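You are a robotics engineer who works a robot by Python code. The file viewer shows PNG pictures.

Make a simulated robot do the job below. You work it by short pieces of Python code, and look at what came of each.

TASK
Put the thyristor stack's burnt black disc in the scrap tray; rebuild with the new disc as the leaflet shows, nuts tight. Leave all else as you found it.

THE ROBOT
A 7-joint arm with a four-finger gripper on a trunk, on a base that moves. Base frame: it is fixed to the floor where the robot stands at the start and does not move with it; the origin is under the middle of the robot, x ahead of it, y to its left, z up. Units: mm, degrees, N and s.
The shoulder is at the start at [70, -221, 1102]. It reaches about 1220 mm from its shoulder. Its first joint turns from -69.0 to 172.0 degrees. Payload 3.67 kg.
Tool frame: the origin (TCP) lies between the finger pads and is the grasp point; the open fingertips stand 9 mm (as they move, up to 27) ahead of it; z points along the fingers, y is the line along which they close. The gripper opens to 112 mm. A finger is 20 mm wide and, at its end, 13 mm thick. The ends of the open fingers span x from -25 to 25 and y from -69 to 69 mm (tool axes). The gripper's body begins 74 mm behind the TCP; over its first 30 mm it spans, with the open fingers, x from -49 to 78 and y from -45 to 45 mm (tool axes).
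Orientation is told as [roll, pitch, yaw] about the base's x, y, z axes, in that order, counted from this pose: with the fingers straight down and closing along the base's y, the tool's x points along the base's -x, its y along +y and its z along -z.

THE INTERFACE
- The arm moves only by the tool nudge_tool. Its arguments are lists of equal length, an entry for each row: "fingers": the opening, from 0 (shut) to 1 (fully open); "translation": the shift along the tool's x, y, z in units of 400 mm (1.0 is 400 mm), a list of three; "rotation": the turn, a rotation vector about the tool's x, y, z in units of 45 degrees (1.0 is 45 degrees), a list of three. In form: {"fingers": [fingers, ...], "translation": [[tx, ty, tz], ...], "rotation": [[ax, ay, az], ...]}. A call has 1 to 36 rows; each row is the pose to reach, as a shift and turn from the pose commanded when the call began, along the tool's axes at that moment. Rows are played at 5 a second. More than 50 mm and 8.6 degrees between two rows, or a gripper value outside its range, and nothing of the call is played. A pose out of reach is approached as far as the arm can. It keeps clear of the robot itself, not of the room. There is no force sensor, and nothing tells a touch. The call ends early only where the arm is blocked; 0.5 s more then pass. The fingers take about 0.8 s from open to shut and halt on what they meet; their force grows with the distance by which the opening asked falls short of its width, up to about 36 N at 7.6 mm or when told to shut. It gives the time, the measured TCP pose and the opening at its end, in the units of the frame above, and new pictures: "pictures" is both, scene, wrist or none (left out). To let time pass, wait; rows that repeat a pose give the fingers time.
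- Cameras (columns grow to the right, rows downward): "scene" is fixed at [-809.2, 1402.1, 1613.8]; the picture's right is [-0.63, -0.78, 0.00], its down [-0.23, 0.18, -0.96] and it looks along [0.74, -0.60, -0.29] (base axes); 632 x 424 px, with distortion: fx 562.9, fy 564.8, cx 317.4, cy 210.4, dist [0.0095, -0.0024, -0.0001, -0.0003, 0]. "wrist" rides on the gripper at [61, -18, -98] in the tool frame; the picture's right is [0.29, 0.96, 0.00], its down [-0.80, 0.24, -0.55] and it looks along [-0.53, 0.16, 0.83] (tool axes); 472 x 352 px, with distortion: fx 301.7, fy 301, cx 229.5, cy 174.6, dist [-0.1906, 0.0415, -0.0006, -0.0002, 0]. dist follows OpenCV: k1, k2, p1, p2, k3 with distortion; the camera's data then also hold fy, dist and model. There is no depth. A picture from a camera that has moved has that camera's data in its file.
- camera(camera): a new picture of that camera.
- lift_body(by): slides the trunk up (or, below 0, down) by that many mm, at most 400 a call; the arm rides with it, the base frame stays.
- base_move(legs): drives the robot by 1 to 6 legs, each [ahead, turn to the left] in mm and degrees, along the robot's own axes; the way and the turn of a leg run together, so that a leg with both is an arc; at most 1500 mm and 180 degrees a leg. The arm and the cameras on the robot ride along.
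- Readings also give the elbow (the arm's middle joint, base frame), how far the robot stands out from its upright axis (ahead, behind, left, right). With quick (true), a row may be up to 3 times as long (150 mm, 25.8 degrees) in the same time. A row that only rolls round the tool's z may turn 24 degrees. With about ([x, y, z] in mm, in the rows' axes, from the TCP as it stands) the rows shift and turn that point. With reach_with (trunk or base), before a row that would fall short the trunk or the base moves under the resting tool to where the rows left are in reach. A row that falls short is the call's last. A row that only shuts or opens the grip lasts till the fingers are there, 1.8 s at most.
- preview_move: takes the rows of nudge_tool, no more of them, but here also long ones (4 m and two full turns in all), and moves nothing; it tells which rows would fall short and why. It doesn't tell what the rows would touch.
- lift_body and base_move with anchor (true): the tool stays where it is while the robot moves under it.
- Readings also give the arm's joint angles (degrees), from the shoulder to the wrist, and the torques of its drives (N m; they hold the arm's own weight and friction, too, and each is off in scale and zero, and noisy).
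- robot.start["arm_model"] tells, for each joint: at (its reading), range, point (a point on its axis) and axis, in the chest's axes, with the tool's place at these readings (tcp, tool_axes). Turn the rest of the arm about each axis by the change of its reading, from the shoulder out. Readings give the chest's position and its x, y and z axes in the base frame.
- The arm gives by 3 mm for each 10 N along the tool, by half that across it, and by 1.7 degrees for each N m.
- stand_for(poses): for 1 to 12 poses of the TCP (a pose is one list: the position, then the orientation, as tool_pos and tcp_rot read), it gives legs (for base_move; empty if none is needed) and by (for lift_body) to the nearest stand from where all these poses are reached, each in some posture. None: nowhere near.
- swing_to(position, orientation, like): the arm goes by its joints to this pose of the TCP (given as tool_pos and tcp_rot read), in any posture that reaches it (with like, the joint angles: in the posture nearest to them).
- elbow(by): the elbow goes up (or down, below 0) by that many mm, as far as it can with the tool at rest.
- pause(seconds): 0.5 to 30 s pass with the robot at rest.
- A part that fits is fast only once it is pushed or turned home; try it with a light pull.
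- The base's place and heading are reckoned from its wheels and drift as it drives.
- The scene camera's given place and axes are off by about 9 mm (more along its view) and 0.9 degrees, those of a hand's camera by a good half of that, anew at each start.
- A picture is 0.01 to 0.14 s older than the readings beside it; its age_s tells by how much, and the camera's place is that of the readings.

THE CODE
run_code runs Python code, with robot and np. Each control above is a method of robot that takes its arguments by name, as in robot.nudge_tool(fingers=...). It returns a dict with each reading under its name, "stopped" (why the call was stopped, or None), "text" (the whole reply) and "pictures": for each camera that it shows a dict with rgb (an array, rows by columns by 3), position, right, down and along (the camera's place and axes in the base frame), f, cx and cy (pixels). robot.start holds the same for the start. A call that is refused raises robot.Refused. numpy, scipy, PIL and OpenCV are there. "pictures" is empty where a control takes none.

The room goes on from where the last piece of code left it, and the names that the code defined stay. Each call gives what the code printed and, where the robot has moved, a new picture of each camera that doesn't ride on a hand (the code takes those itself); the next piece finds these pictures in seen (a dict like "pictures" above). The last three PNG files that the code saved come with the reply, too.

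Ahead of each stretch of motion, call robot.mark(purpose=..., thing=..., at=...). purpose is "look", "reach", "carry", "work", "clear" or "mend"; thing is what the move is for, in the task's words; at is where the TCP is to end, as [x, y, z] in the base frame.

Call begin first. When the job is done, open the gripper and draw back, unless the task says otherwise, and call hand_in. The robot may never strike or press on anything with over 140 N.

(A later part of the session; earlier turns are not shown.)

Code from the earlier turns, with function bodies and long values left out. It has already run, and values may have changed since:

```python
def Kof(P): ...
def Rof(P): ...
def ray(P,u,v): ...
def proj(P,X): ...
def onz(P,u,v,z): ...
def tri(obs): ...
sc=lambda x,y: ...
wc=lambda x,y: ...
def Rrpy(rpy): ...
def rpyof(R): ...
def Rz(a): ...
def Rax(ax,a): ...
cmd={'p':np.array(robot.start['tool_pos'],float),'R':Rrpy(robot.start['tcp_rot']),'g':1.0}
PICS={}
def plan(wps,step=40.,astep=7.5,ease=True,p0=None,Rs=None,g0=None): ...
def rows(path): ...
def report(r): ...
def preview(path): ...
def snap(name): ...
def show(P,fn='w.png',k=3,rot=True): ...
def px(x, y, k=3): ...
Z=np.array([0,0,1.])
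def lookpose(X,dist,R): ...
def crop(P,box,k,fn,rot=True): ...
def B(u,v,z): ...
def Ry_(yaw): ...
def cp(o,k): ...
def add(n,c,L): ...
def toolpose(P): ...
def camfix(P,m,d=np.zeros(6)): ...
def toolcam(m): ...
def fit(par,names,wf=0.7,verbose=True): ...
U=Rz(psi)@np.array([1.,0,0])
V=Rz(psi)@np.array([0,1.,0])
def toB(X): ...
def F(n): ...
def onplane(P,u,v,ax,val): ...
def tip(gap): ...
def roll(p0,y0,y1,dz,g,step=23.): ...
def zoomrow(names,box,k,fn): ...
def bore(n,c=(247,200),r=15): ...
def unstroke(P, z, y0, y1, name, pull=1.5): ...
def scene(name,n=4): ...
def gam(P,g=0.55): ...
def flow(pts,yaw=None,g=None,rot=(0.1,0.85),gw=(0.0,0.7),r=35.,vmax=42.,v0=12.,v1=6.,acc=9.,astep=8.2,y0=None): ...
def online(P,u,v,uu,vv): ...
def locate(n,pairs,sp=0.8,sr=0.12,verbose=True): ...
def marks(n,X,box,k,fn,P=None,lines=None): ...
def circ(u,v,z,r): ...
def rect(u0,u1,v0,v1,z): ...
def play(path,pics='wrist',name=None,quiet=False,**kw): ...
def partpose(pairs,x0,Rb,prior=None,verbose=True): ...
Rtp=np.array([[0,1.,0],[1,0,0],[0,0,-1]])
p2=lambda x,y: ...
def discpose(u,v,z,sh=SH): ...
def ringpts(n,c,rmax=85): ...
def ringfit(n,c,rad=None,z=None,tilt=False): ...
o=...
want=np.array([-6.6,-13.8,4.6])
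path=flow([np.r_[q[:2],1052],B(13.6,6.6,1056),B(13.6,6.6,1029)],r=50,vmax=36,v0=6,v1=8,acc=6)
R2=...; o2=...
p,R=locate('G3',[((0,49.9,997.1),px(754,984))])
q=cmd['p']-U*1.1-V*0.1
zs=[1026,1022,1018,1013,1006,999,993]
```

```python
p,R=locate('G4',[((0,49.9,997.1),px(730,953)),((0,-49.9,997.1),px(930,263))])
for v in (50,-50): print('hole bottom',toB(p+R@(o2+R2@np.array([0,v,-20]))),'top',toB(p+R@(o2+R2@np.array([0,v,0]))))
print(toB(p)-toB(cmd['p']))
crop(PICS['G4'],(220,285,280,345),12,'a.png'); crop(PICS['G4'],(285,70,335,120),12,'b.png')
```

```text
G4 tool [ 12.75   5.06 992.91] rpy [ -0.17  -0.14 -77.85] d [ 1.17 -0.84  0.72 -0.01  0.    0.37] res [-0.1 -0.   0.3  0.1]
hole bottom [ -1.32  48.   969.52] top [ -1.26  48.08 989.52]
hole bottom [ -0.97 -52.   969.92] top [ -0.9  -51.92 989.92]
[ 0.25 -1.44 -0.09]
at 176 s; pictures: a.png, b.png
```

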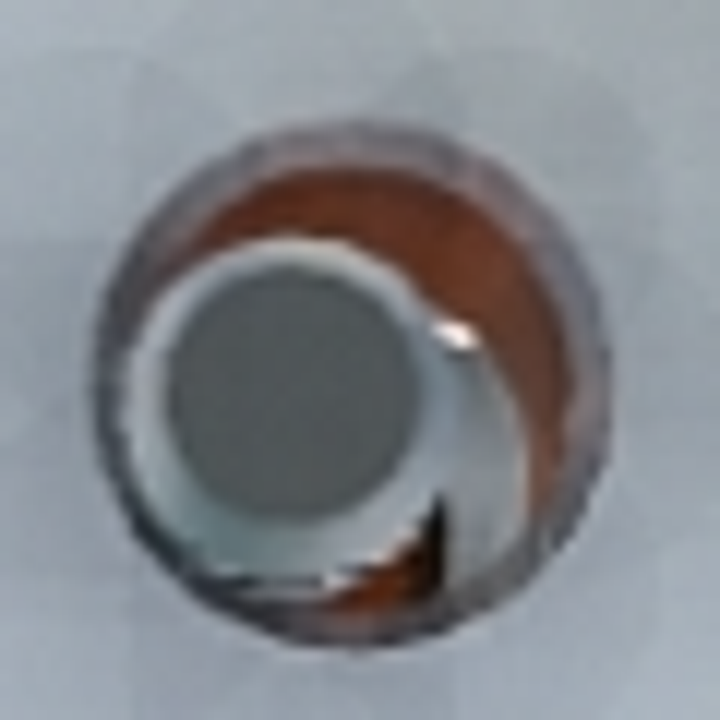

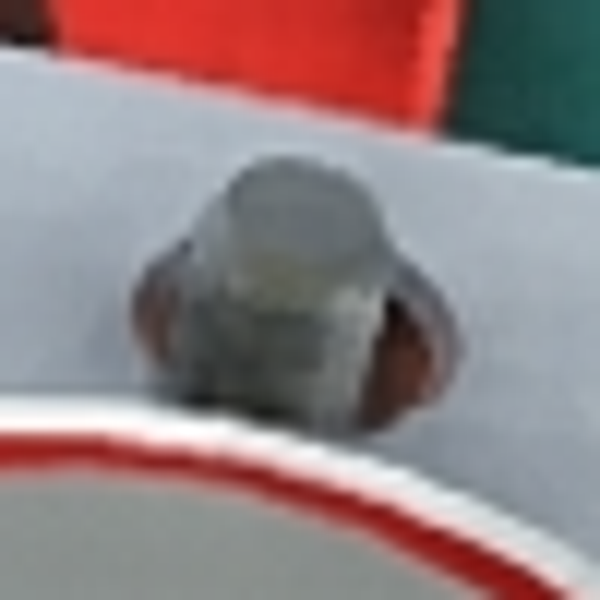

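```python
q=cmd['p']+U*1.0+V*1.6
zs=[990,987,984,980,974,964,952,940,930,922,917]
play([(np.r_[q[:2],z],cmd['R'],0) for z in zs],name='G5'); show(PICS['G5'])
```

```text
t 178.8 pos [701.1, 318.8, 917.1] rot [-0.4, 0.0, -78.2] gap 84.0 err [ 0.65 -0.45  0.1 ] stopped None
   q [96.9, -4.2, 85.3, 76.3, 98.2, 86.7, -21.9] tq [49.09, 1.01, 18.34, -0.34, 0.25, -0.79, 0.17]
at 179 s; pictures: scene, w.png
```

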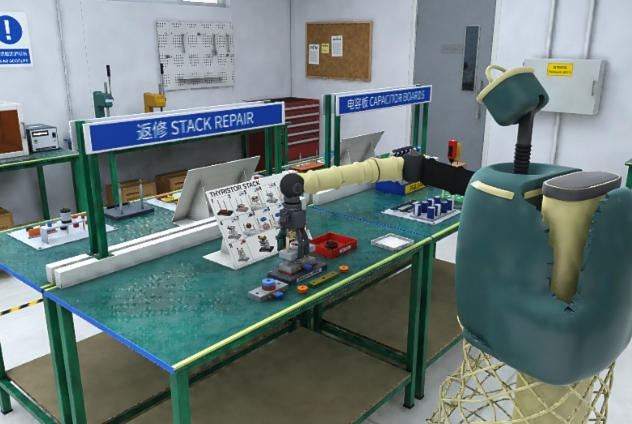

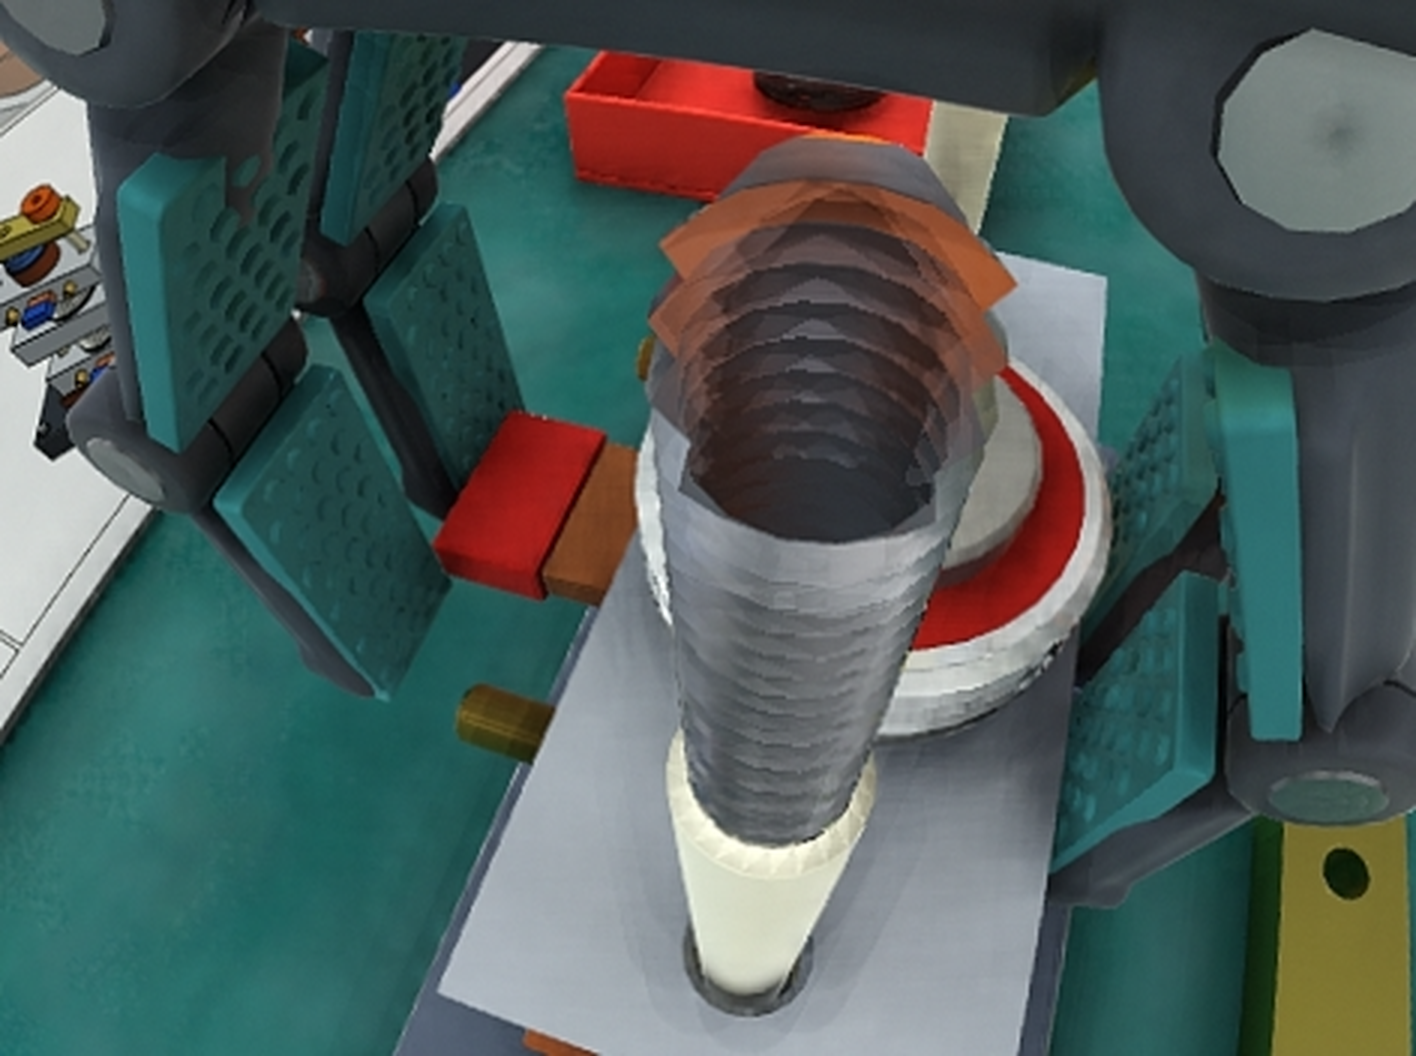

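```python
q=cmd['p']-V*0.5
play([(np.r_[q[:2],z],cmd['R'],0) for z in (913,910,907.5,905.8)],name='G6'); show(PICS['G6']); show(PICS['M3'],'a.png')
print(toB(toolpose(PICS['G6'])[0]))
```

```text
t 179.7 pos [700.3, 318.9, 908.3] rot [-0.4, 0.0, -78.2] gap 84.0 err [-0.25  0.13  2.5 ] stopped None
   q [96.4, -4.2, 84.8, 76.4, 97.8, 86.1, -21.8] tq [45.89, 2.37, 16.54, -0.14, 0.18, -0.06, 0.13]
[ 13.55   7.48 907.21]
at 180 s; pictures: scene, w.png, a.png
```

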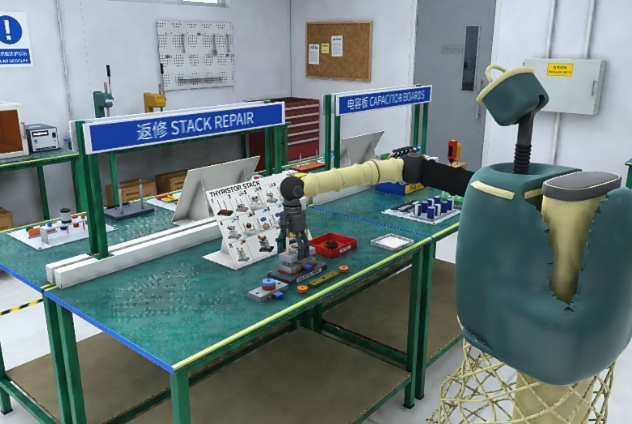

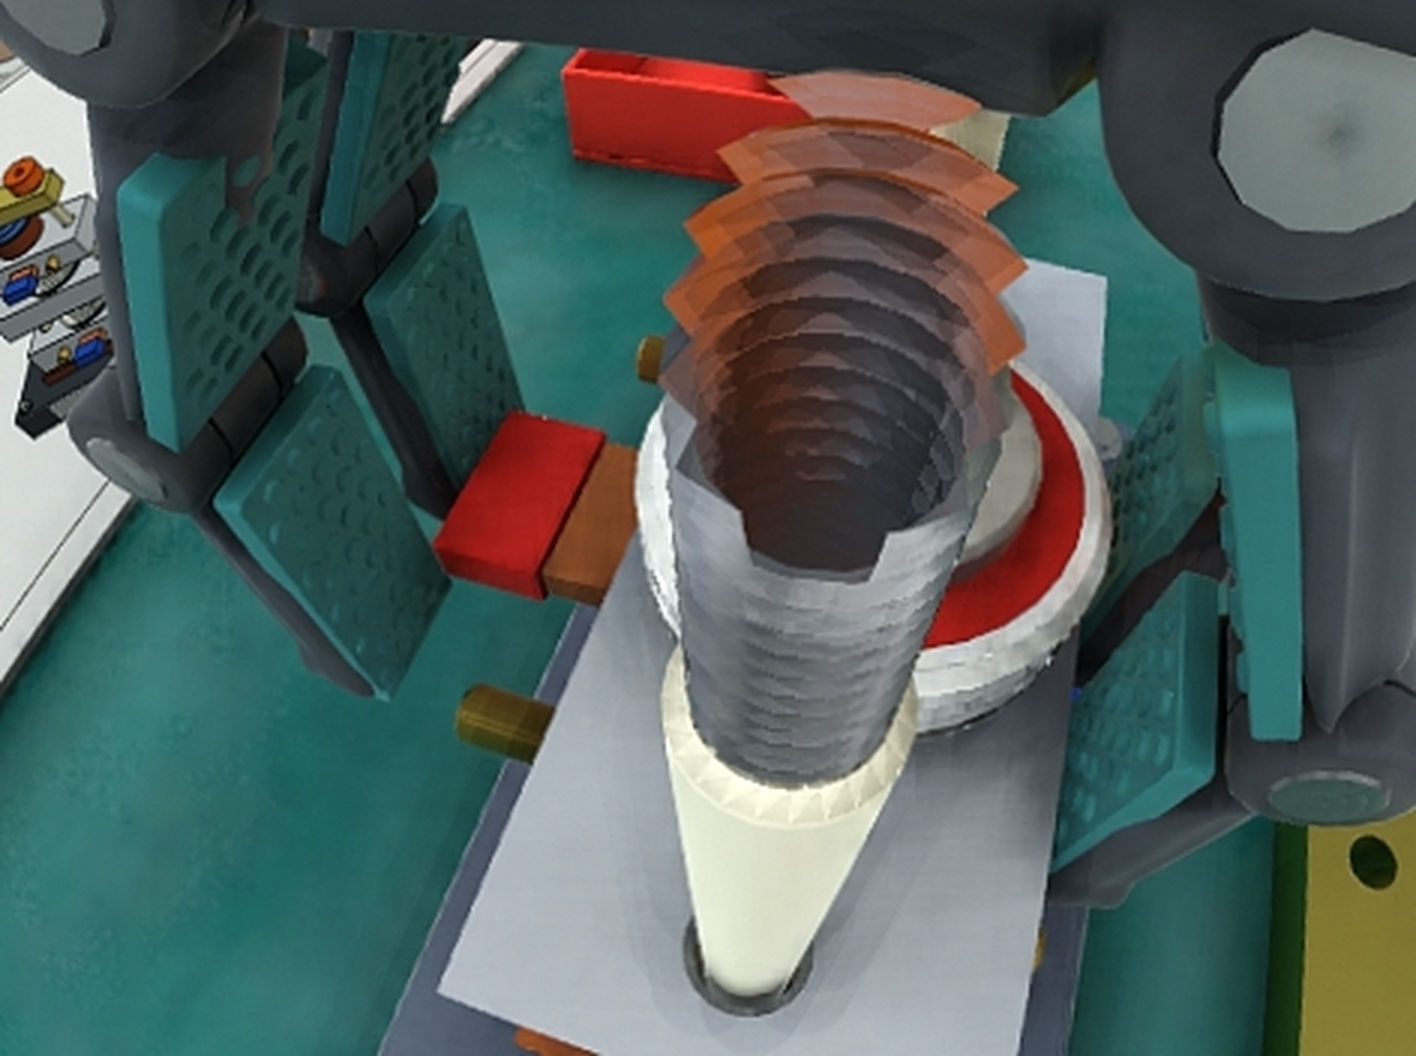

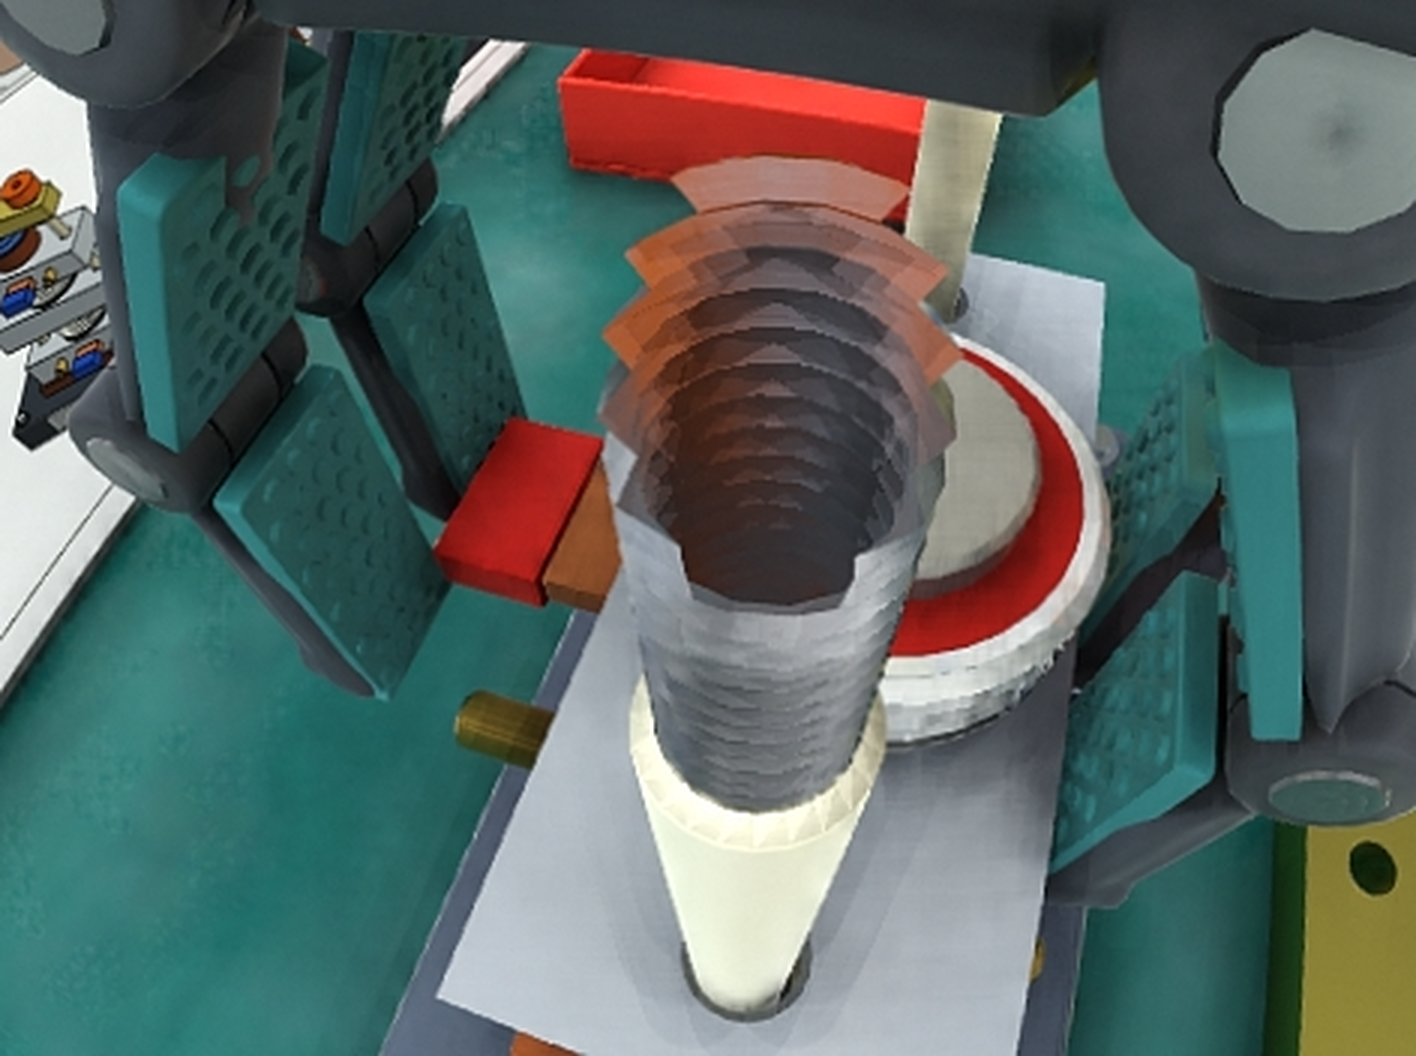

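```python
play([(cmd['p']+Z*1.2,cmd['R'],96/112)],name='G7')
robot.mark(purpose='reach',thing='top cooler with the brown piece and washers',at=B(-54.6,188,841.5).tolist())
q=cmd['p'].copy()
path=flow([np.r_[q[:2],1050],B(-54.6,188,1030),B(-54.6,188,890)],r=32,vmax=42,v0=10,v1=12); preview(path)
play(path,name='H1'); show(PICS['G7'],'a.png',2); show(PICS['H1'])
```

```text
t 180.3 pos [700.6, 318.9, 908.1] rot [-0.3, 0.1, -78.2] gap 95.8 err [0.05 0.13 1.1 ] stopped None
   q [96.4, -4.2, 84.8, 76.4, 97.8, 86.0, -21.8] tq [45.43, 1.26, 15.93, -0.45, 0.05, 0.11, 0.12]
every row is in reach
t 183.5 pos [597.1, 481.1, 889.4] rot [-0.4, 0.0, -78.2] gap 95.8 err [-0.32 -0.59 -0.6 ] stopped None
   q [96.5, -21.8, 83.6, 66.0, 99.4, 84.5, -14.9] tq [40.6, 4.69, 14.74, -1.1, 0.02, 0.0, 0.1]
at 183 s; pictures: scene, a.png, w.png
```

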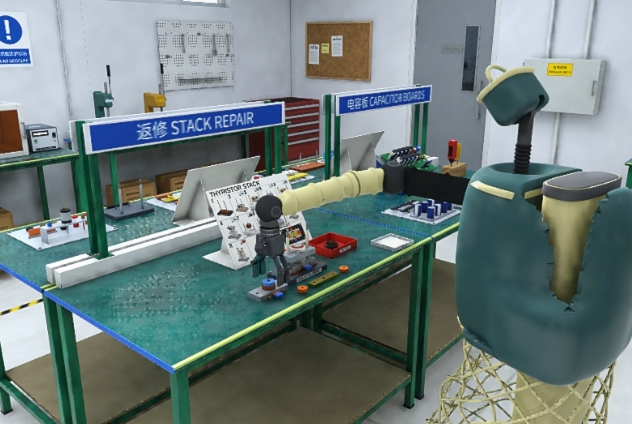

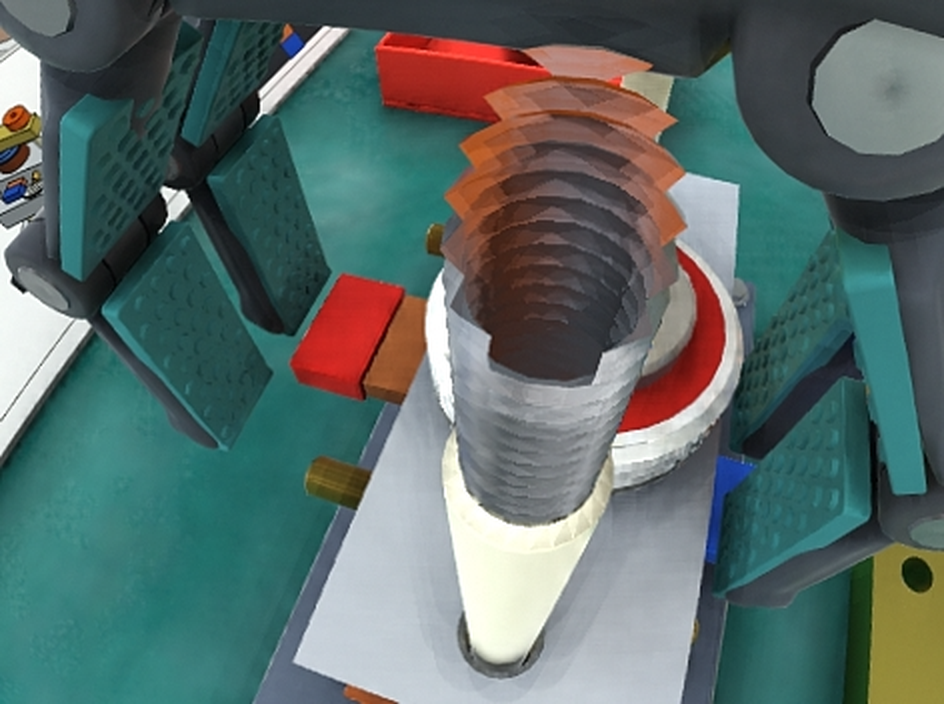

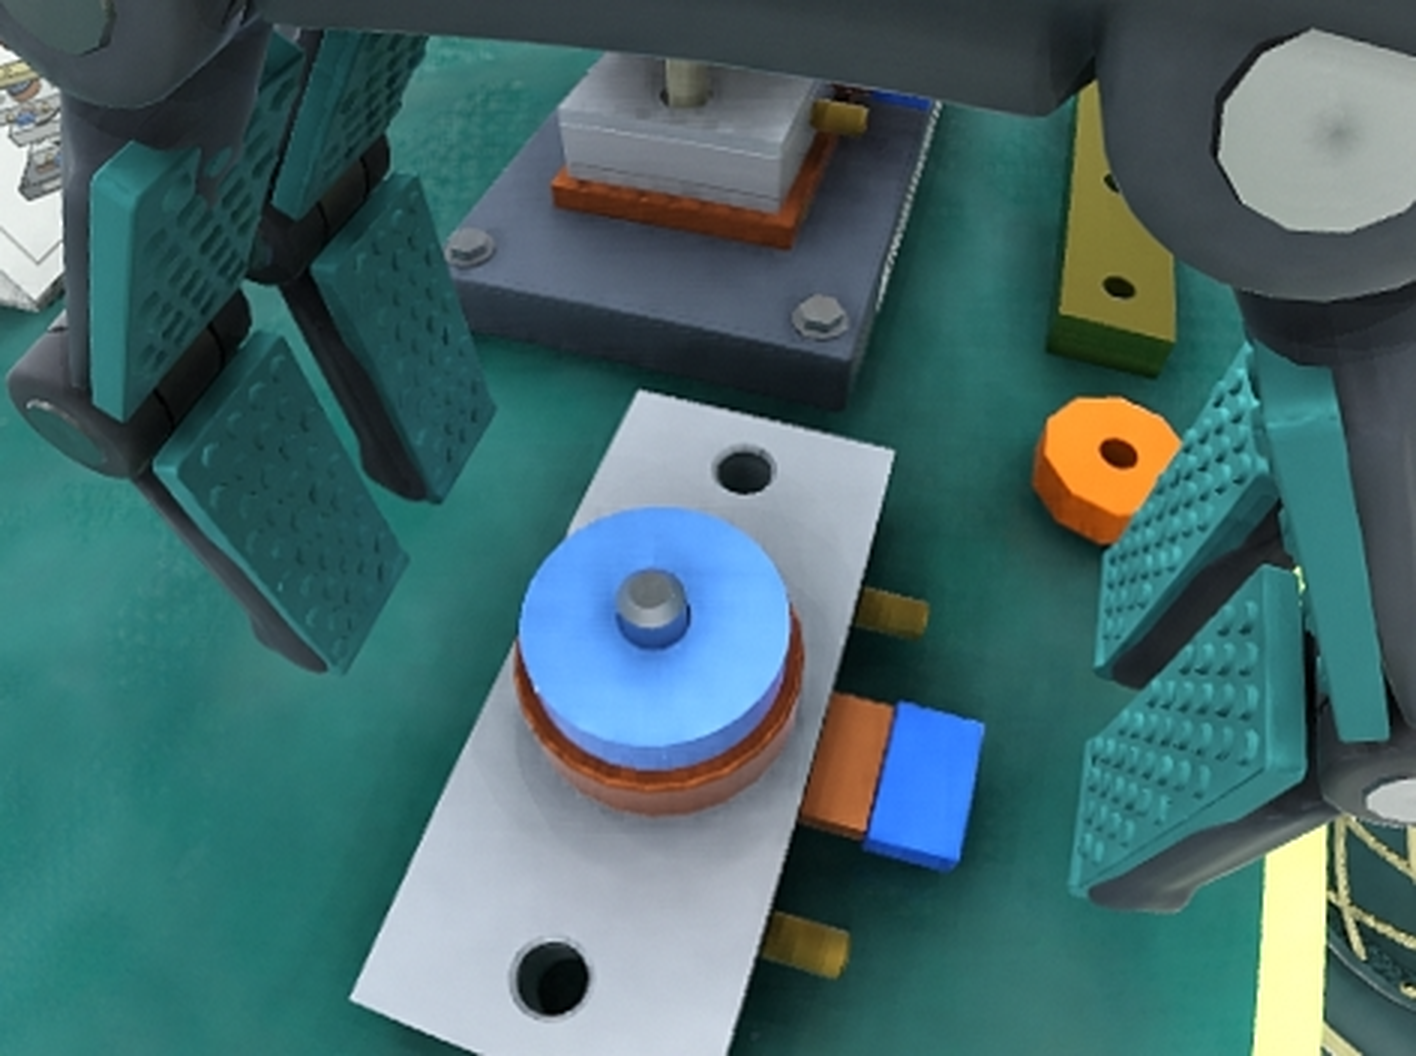

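```python
o,Rr=partpose([((27.9,-63.9,0),px(639,389)),((-27.9,-63.9,0),px(895,450)),((27.9,63.9,0),px(349,998)),((0,50,0),px(551,978)),((0,-50,0),px(745,470)),((-55.9,-12.9,-6.3),px(985,724)),((-40.1,-12.9,-6.3),px(901,701))],np.array([0,14,50.]),Rtp)
want=np.array([-0.3,13.8,3.0]); q=cmd['p']+cmd['R']@(o-want); print(toB(q))
path=flow([q],vmax=16,v0=10,v1=5,acc=5)+[(q,cmd['R'],0.0)]; preview(path); play(path,name='H2')
robot.mark(purpose='carry',thing='top cooler with the brown piece and washers',at=B(-14,0,944).tolist())
path=flow([q-V*4+Z*(1048-q[2]),B(-14,0.5,1052),B(-14,0.5,1027)],r=50,vmax=36,v0=6,v1=8,acc=6); preview(path)
play(path,name='H3'); show(PICS['H3'])
```

```text
origin [-0.71 14.03 51.43] rot [-0.56  0.21  0.34] res [-0.  -0.1 -0.1 -0.2 -0.  -0.1  0.   0.1 -0.1  0.4 -0.1  0.   0.5  0. ]
[-54.37 187.59 841.57]
every row is in reach
t 185.8 pos [597.0, 481.6, 841.8] rot [-0.4, -0.1, -78.0] gap 84.0 err [-0.72  0.27  0.23] stopped None
   q [93.5, -22.2, 80.9, 65.6, 97.7, 82.0, -14.9] tq [40.04, 2.31, 13.58, -0.52, -0.36, -0.22, 0.3]
every row is in reach
t 189.3 pos [674.7, 305.9, 1028.4] rot [-0.5, -0.1, -78.0] gap 84.0 err [-0.35 -0.36  1.4 ] stopped None
   q [103.3, -2.4, 90.4, 79.2, 103.6, 92.5, -20.0] tq [48.17, 5.99, 17.53, -3.13, -0.12, -0.11, 0.15]
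at 189 s; pictures: scene, w.png
```

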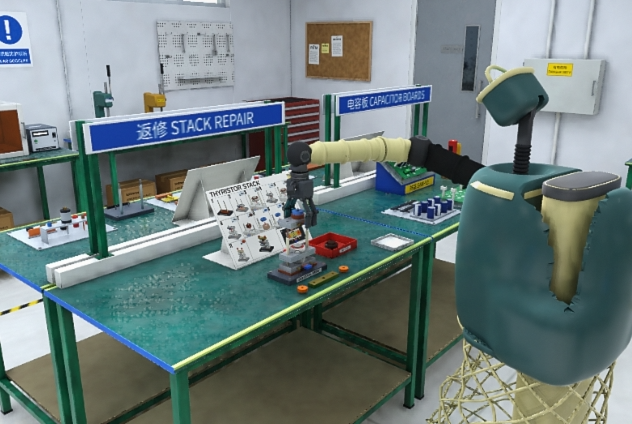

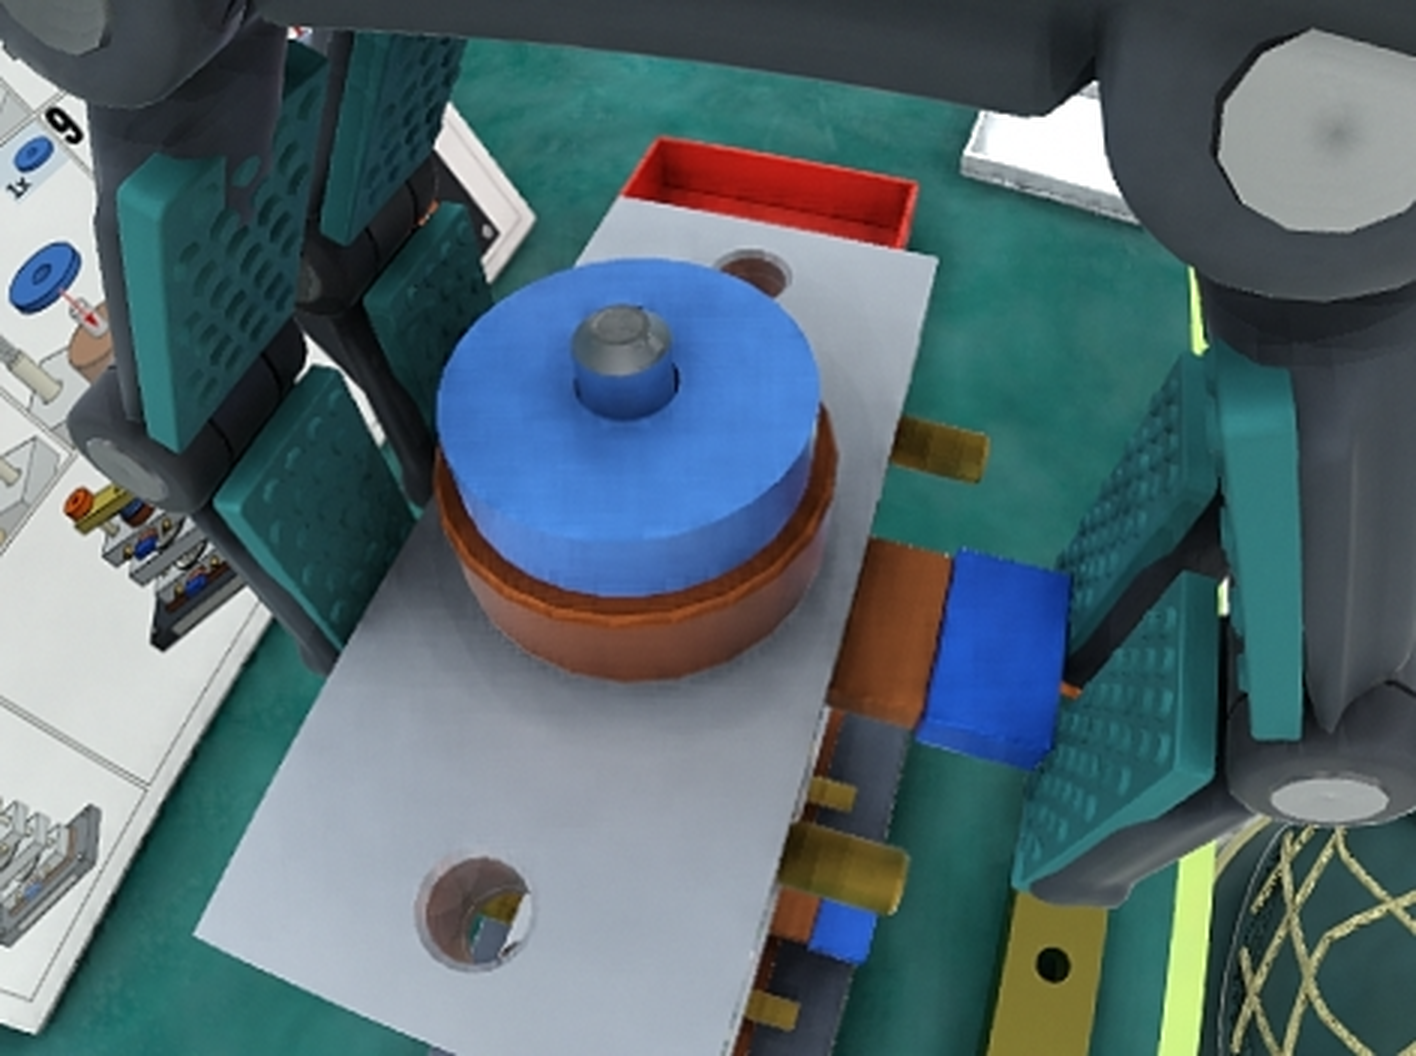

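```python
def lm(z,obs):
    X=np.array([toB(onz(F(n),*px(*p),z)) for n,p in obs]); print(X[:,:2].round(1).tolist()); return tuple(X.mean(0))
barh=lm(832.2,[('T1',(1074,933)),('M1',(1207,937)),('E3',(1098,1004)),('D1',(1180,982)),('G3',(1146,963)),('G4',(1186,947))])
tr1=lm(851.5,[('T1',(657,104)),('M1',(714,68)),('K1',(678,133)),('G3',(717,141)),('E3',(811,121)),('G4',(708,82))])
tr2=lm(851.5,[('T1',(923,146)),('M1',(992,113)),('K1',(941,176)),('G3',(979,187)),('E3',(1067,196)),('G4',(986,128))])
lf1=lm(820,[('T1',(534,184)),('M1',(580,152)),('G3',(594,221)),('E3',(679,186)),('G4',(578,167))])
lf2=lm(820,[('T1',(17,1011)),('M1',(33,1041)),('K1',(58,1048)),('G3',(124,1052)),('E3',(87,906))])
p,R=locate('H3',[(barh,px(1052,966)),(tr1,px(660,137)),(tr2,px(919,183)),(lf1,px(536,216)),(lf2,px(38,1034))],sp=1.0,sr=0.25)
o3,R3=partpose([((27.9,-63.9,0),px(622,196)),((-27.9,-63.9,0),px(938,257)),((27.9,63.9,0),px(192,933)),((0,50,0),px(476,910)),((-55.9,-12.9,-6.3),px(1072,576)),((-40.1,-12.9,-6.3),px(958,548))],np.array([0,14,3.]),Rtp)
for v in (50,-50): print('hole bottom',toB(p+R@(o3+R3@np.array([0,v,-20]))))
print(toB(p)-toB(cmd['p']))
```

```text
[[-114.0, -4.6], [-114.3, -4.5], [-114.7, -5.5], [-115.0, -5.3], [-114.6, -4.3], [-114.3, -6.2]]
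[[134.1, -342.5], [133.4, -346.0], [133.4, -344.1], [133.2, -347.2], [132.2, -344.3], [135.8, -347.0]]
[[-4.9, -344.6], [-5.2, -348.6], [-4.6, -347.5], [-6.5, -348.8], [-5.5, -346.5], [-4.4, -350.0]]
[[190.3, -299.7], [190.6, -300.8], [189.2, -301.6], [188.2, -299.4], [190.9, -300.3]]
[[188.9, 125.7], [188.4, 125.6], [188.7, 125.3], [188.9, 125.3], [187.3, 124.5]]
H3 tool [ -12.97   -0.86 1027.34] rpy [ -0.53   0.02 -77.97] d [ 0.64 -0.53  0.45  0.03  0.08  0.19] res [-0.1  0.1  0.3 -0.1 -0.1  0.2 -0.1 -0.2  0.1  0.1]
origin [-2.17 13.85  3.11] rot [-0.64  0.01  0.22] res [ 0.7  0.2 -0.1 -0.5 -0.2 -0.2  0.4  0.7 -0.1 -0.3 -0.2  0.2]
hole bottom [   0.77   47.08 1004.13]
hole bottom [   1.04  -52.92 1004.07]
[ 1.03 -1.36  0.34]
at 189 s; pictures: none, as the robot has not moved
```

```python
q=cmd['p']-U*0.6+V*2.8
zs=[1025,1021.5,1018,1013,1006,999,993]
play([(np.r_[q[:2],z],cmd['R'],0) for z in zs],name='H4'); show(PICS['H4'])
```

```text
t 191.1 pos [674.4, 306.9, 993.6] rot [-0.2, 0.3, -78.1] gap 84.0 err [ 0.5  -1.98  0.6 ] stopped None
   q [101.5, -2.2, 88.8, 80.5, 102.0, 90.0, -19.2] tq [47.73, 3.77, 18.05, -2.94, -0.03, 0.14, 0.19]
at 191 s; pictures: scene, w.png
```

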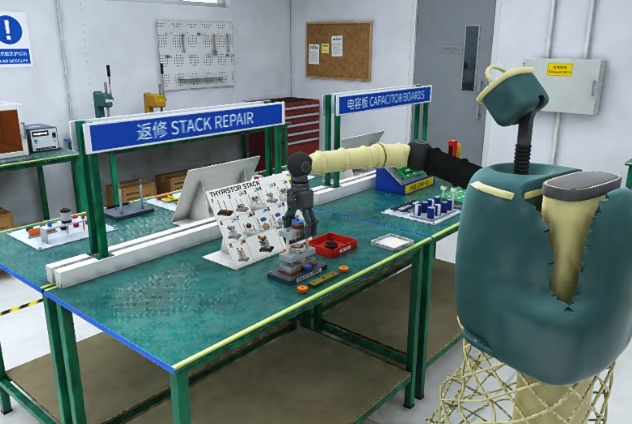

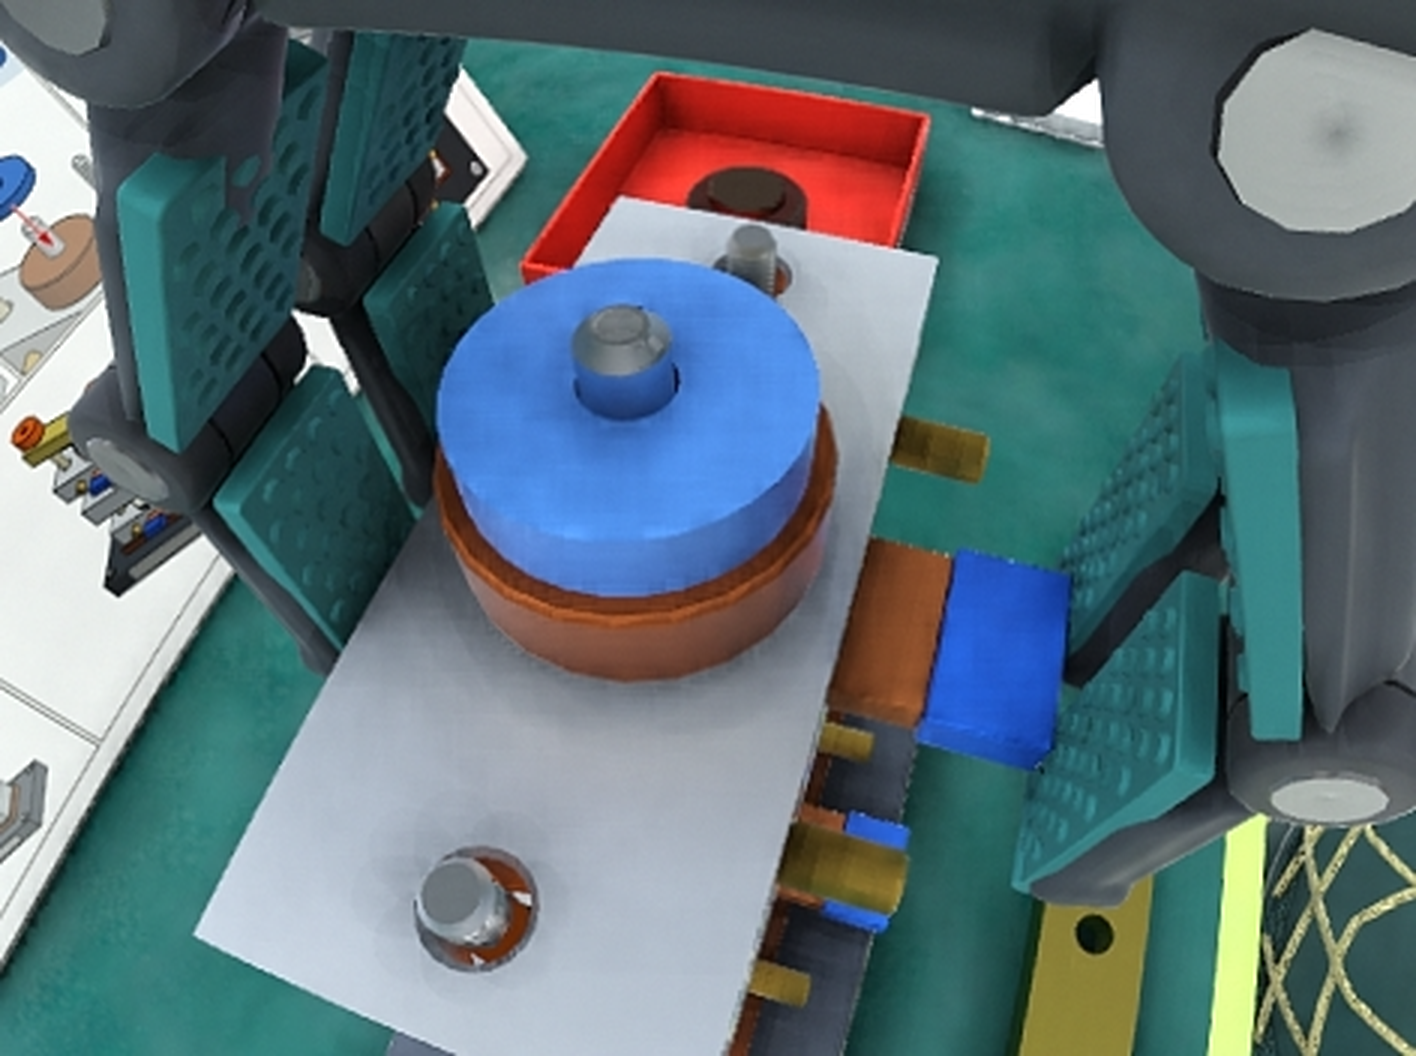

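```python
p,R=locate('H4',[((0,49.9,997.1),px(448,896)),((0,-49.9,997.1),px(751,237))])
e=np.mean([toB(p+R@(o3+R3@np.array([0,v,-20]))) for v in (50,-50)],0); print(e)
assert np.hypot(e[0],e[1])<2
q=cmd['p']-U*e[0]*0.7-V*e[1]*0.7
zs=[990,987,984,980,974,966,958,952,948,945.3,943.5]
play([(np.r_[q[:2],z],cmd['R'],0) for z in zs],name='H5'); show(PICS['H5']); print(toB(toolpose(PICS['H5'])[0]))
```

```text
H4 tool [-14.18   1.46 992.46] rpy [ -0.21   0.24 -77.95] d [ 0.43 -0.54 -1.1  -0.02  0.    0.27] res [-0.2 -0.   0.4  0. ]
[ -0.18  -0.51 969.29]
t 193.4 pos [673.1, 309.5, 945.6] rot [-0.2, 0.3, -78.2] gap 84.0 err [-0.85  0.25  2.1 ] stopped None
   q [98.7, -2.3, 87.0, 81.4, 99.3, 87.9, -18.6] tq [43.83, 0.96, 16.03, -1.1, 0.1, -0.74, 0.26]
[-13.72   2.68 944.99]
at 193 s; pictures: scene, w.png
```

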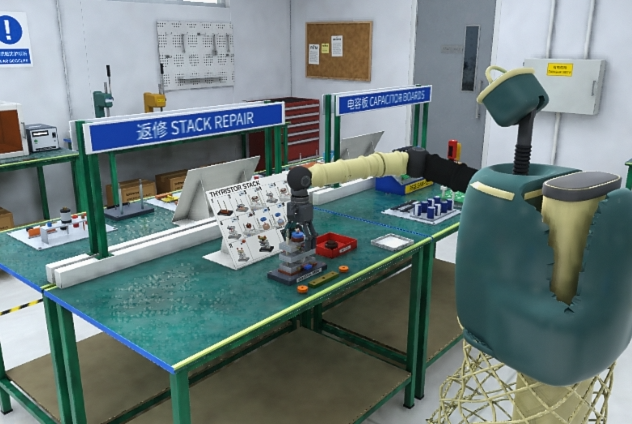

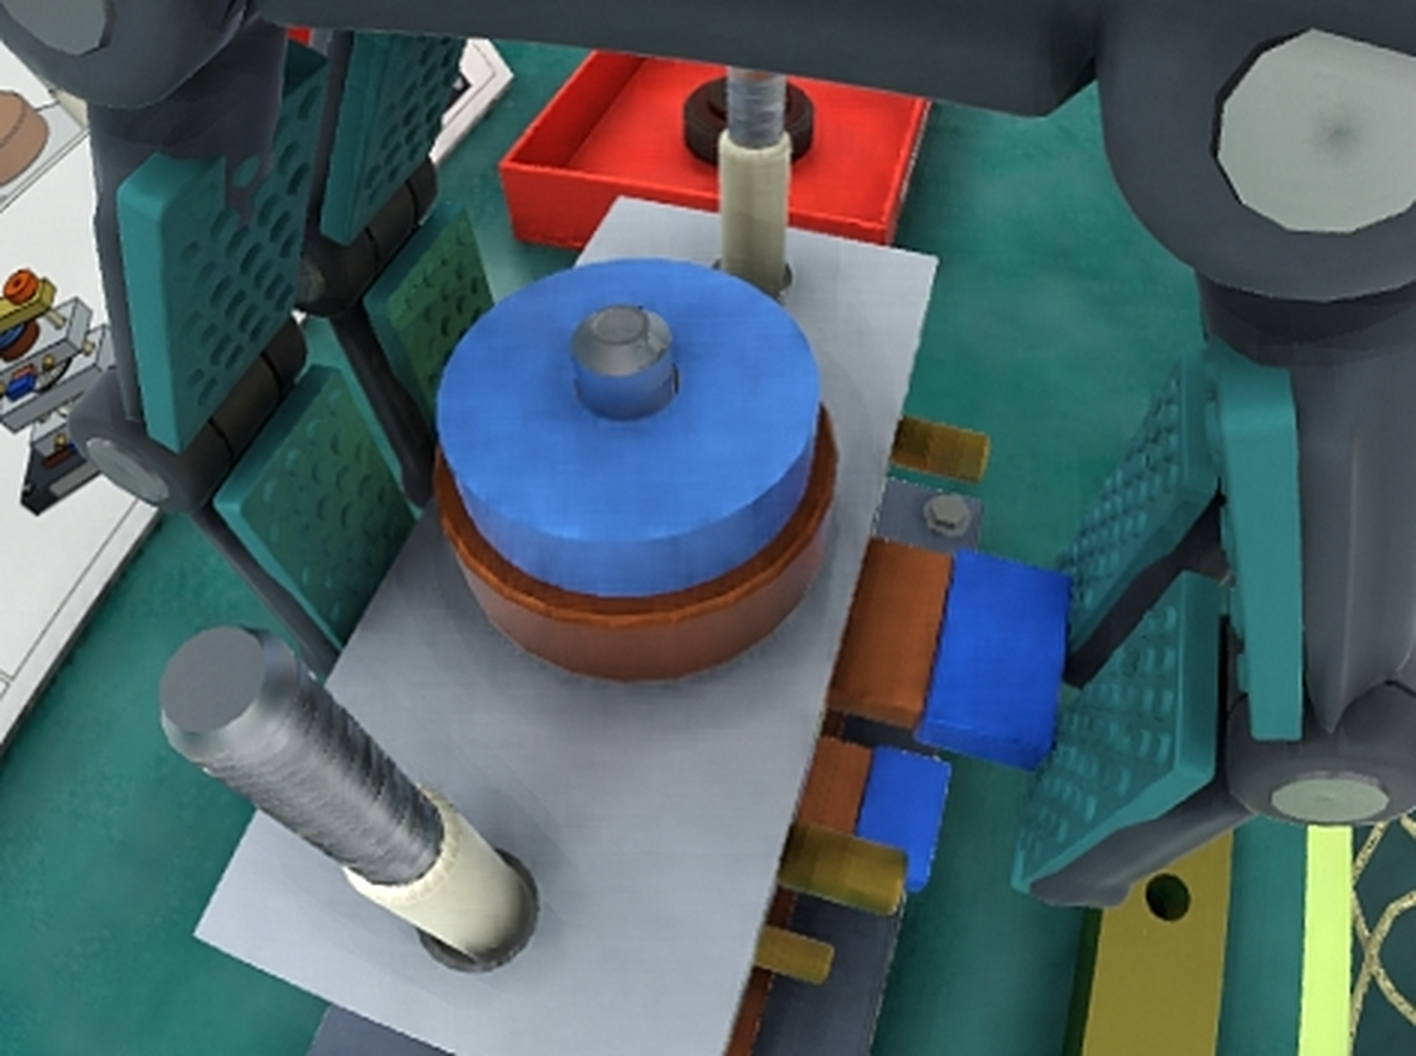

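```python
play([(cmd['p']+Z*1.2,cmd['R'],96/112)],name='H6')
robot.mark(purpose='reach',thing='clamp bar',at=B(-114.5,-5,847.3).tolist())
q=cmd['p'].copy()
path=flow([np.r_[q[:2],1035],B(-114.8,-5,1025),B(-114.8,-5,875)],g=44/112,gw=(0.3,0.6),r=40,vmax=42,v0=10,v1=12); preview(path)
play(path,name='J1'); show(PICS['H6'],'a.png',2); show(PICS['J1'])
```

```text
t 194.2 pos [675.0, 310.0, 944.9] rot [-0.1, 0.3, -78.2] gap 95.5 err [1.05 0.75 0.2 ] stopped None
   q [98.7, -2.3, 87.0, 81.4, 99.3, 87.9, -18.6] tq [43.96, 3.02, 15.76, -1.97, -0.11, 0.08, 0.04]
every row is in reach
t 196.7 pos [575.9, 279.7, 876.1] rot [-0.2, 0.0, -78.2] gap 44.5 err [-1.54 -0.81  1.1 ] stopped None
   q [96.4, 1.4, 83.1, 97.8, 95.8, 82.5, -6.1] tq [41.73, 1.14, 16.21, -0.24, -0.11, -0.03, 0.14]
at 197 s; pictures: scene, a.png, w.png
```

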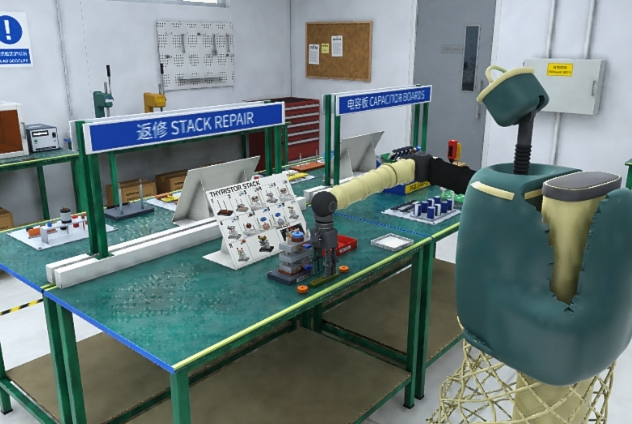

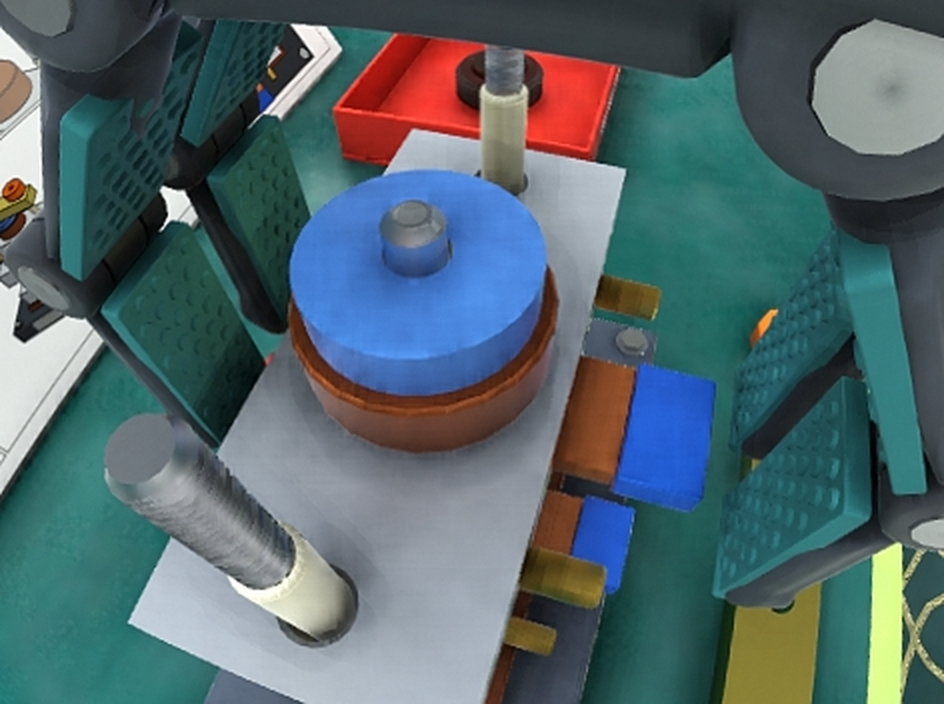

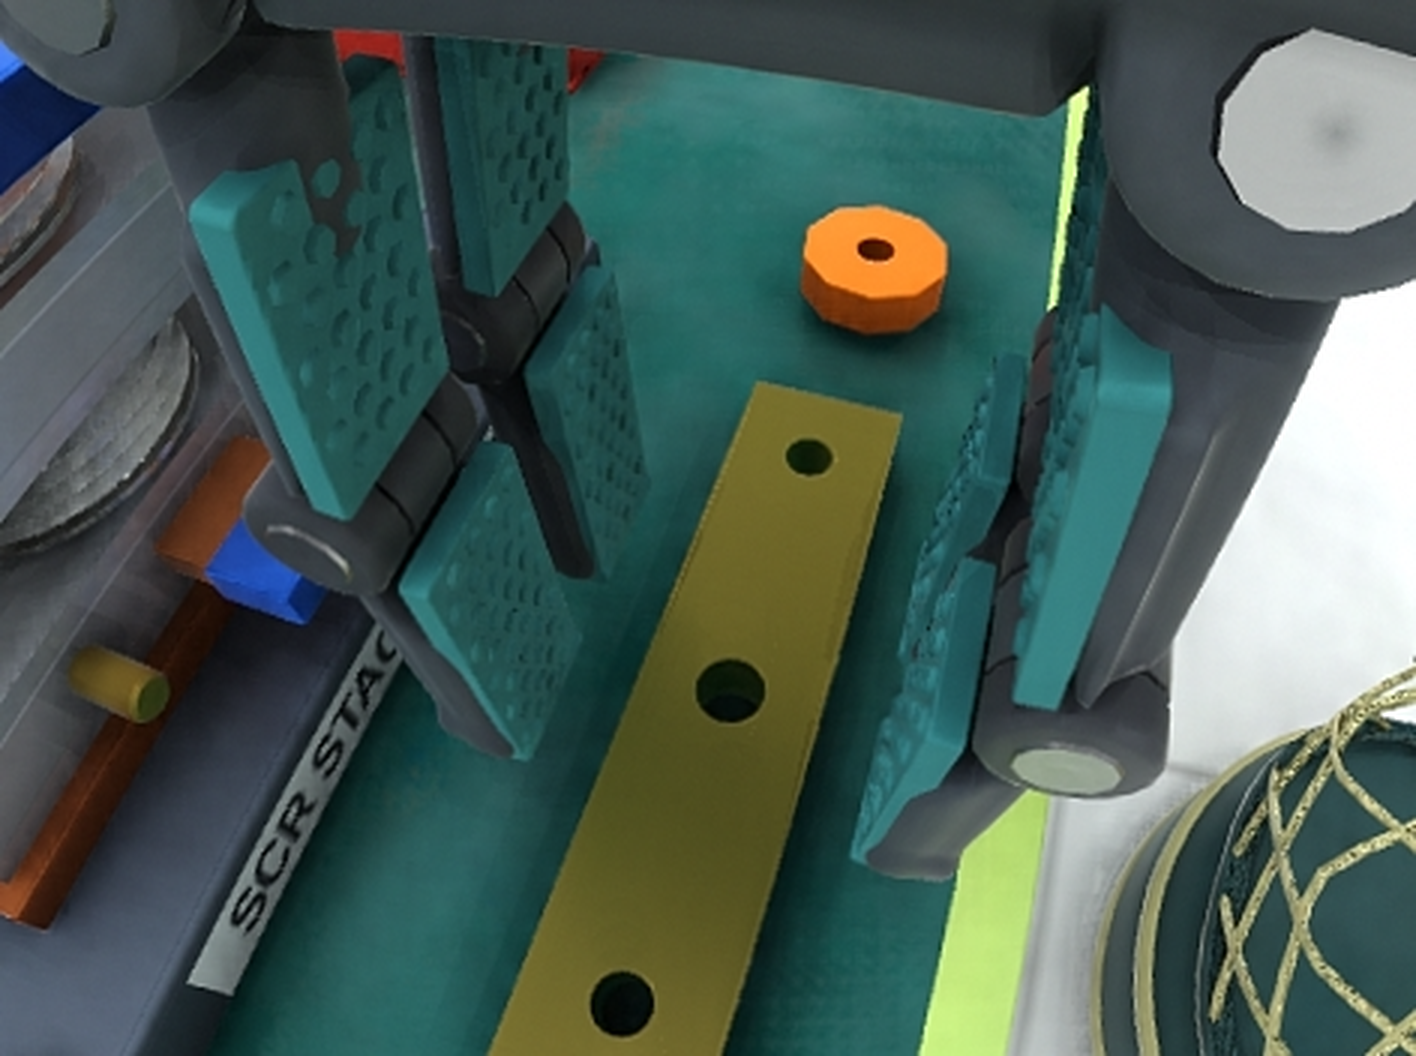

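```python
ok3,_=partpose([((14.8,-65.8,0),px(766,279)),((-14.8,-65.8,0),px(932,313)),((0,0,0),px(740,612)),((0,50,0),px(610,988)),((0,-50,0),px(828,355))],np.array([0,0,15.]),Rtp,prior=1)
o,Rr=partpose([((14.8,-65.8,0),px(757,380)),((-14.8,-65.8,0),px(903,414)),((0,0,0),px(730,690)),((0,50,0),px(622,1003)),((0,-50,0),px(809,456))],np.array([0,0,43.]),Rtp,prior=1)
q=cmd['p']+cmd['R']@(o-np.array([0,0,ok3[2]])); print(toB(q))
play(flow([q],vmax=14,v0=10,v1=5,acc=5)+[(q,cmd['R'],0.0)],name='J2')
robot.mark(purpose='carry',thing='clamp bar',at=B(0,0,996).tolist())
path=flow([np.r_[q[:2],1056],B(0,0.5,1058),B(0,0.5,1032)],r=45,vmax=40,v0=7,v1=8,acc=7); preview(path)
play(path,name='J3'); show(PICS['J3']); crop(PICS['J3'],(178,305,228,350),14,'a.png')
```

```text
origin [ 0.05 -0.11 15.29] rot [ 0.18 -0.19  0.17] res [-0.3  0.1  0.3  0.1 -0.2  0.1  0.1 -0.   0.1 -0.3]
origin [-0.21  1.49 42.6 ] rot [-0.16 -0.32  0.48] res [-0.2 -0.1  0.4  0.1 -0.1  0.   0.  -0.1 -0.1  0. ]
[-113.31   -5.21  847.69]
t 198.3 pos [578.0, 279.7, 849.5] rot [-0.2, 0.0, -78.2] gap 30.1 err [-0.94 -0.9   1.81] stopped None
   q [94.6, 1.3, 82.0, 97.5, 93.9, 81.6, -6.2] tq [43.07, 1.97, 16.89, -0.53, -0.22, 0.1, -0.07]
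every row is in reach
t 201.2 pos [689.5, 308.2, 1032.2] rot [-0.2, 0.0, -78.2] gap 30.1 err [ 0.73 -0.88  0.2 ] stopped None
   q [103.9, -3.0, 90.0, 76.7, 103.9, 92.6, -21.8] tq [47.48, 5.69, 15.63, -2.42, -0.28, -0.15, 0.2]
at 201 s; pictures: scene, w.png, a.png
```

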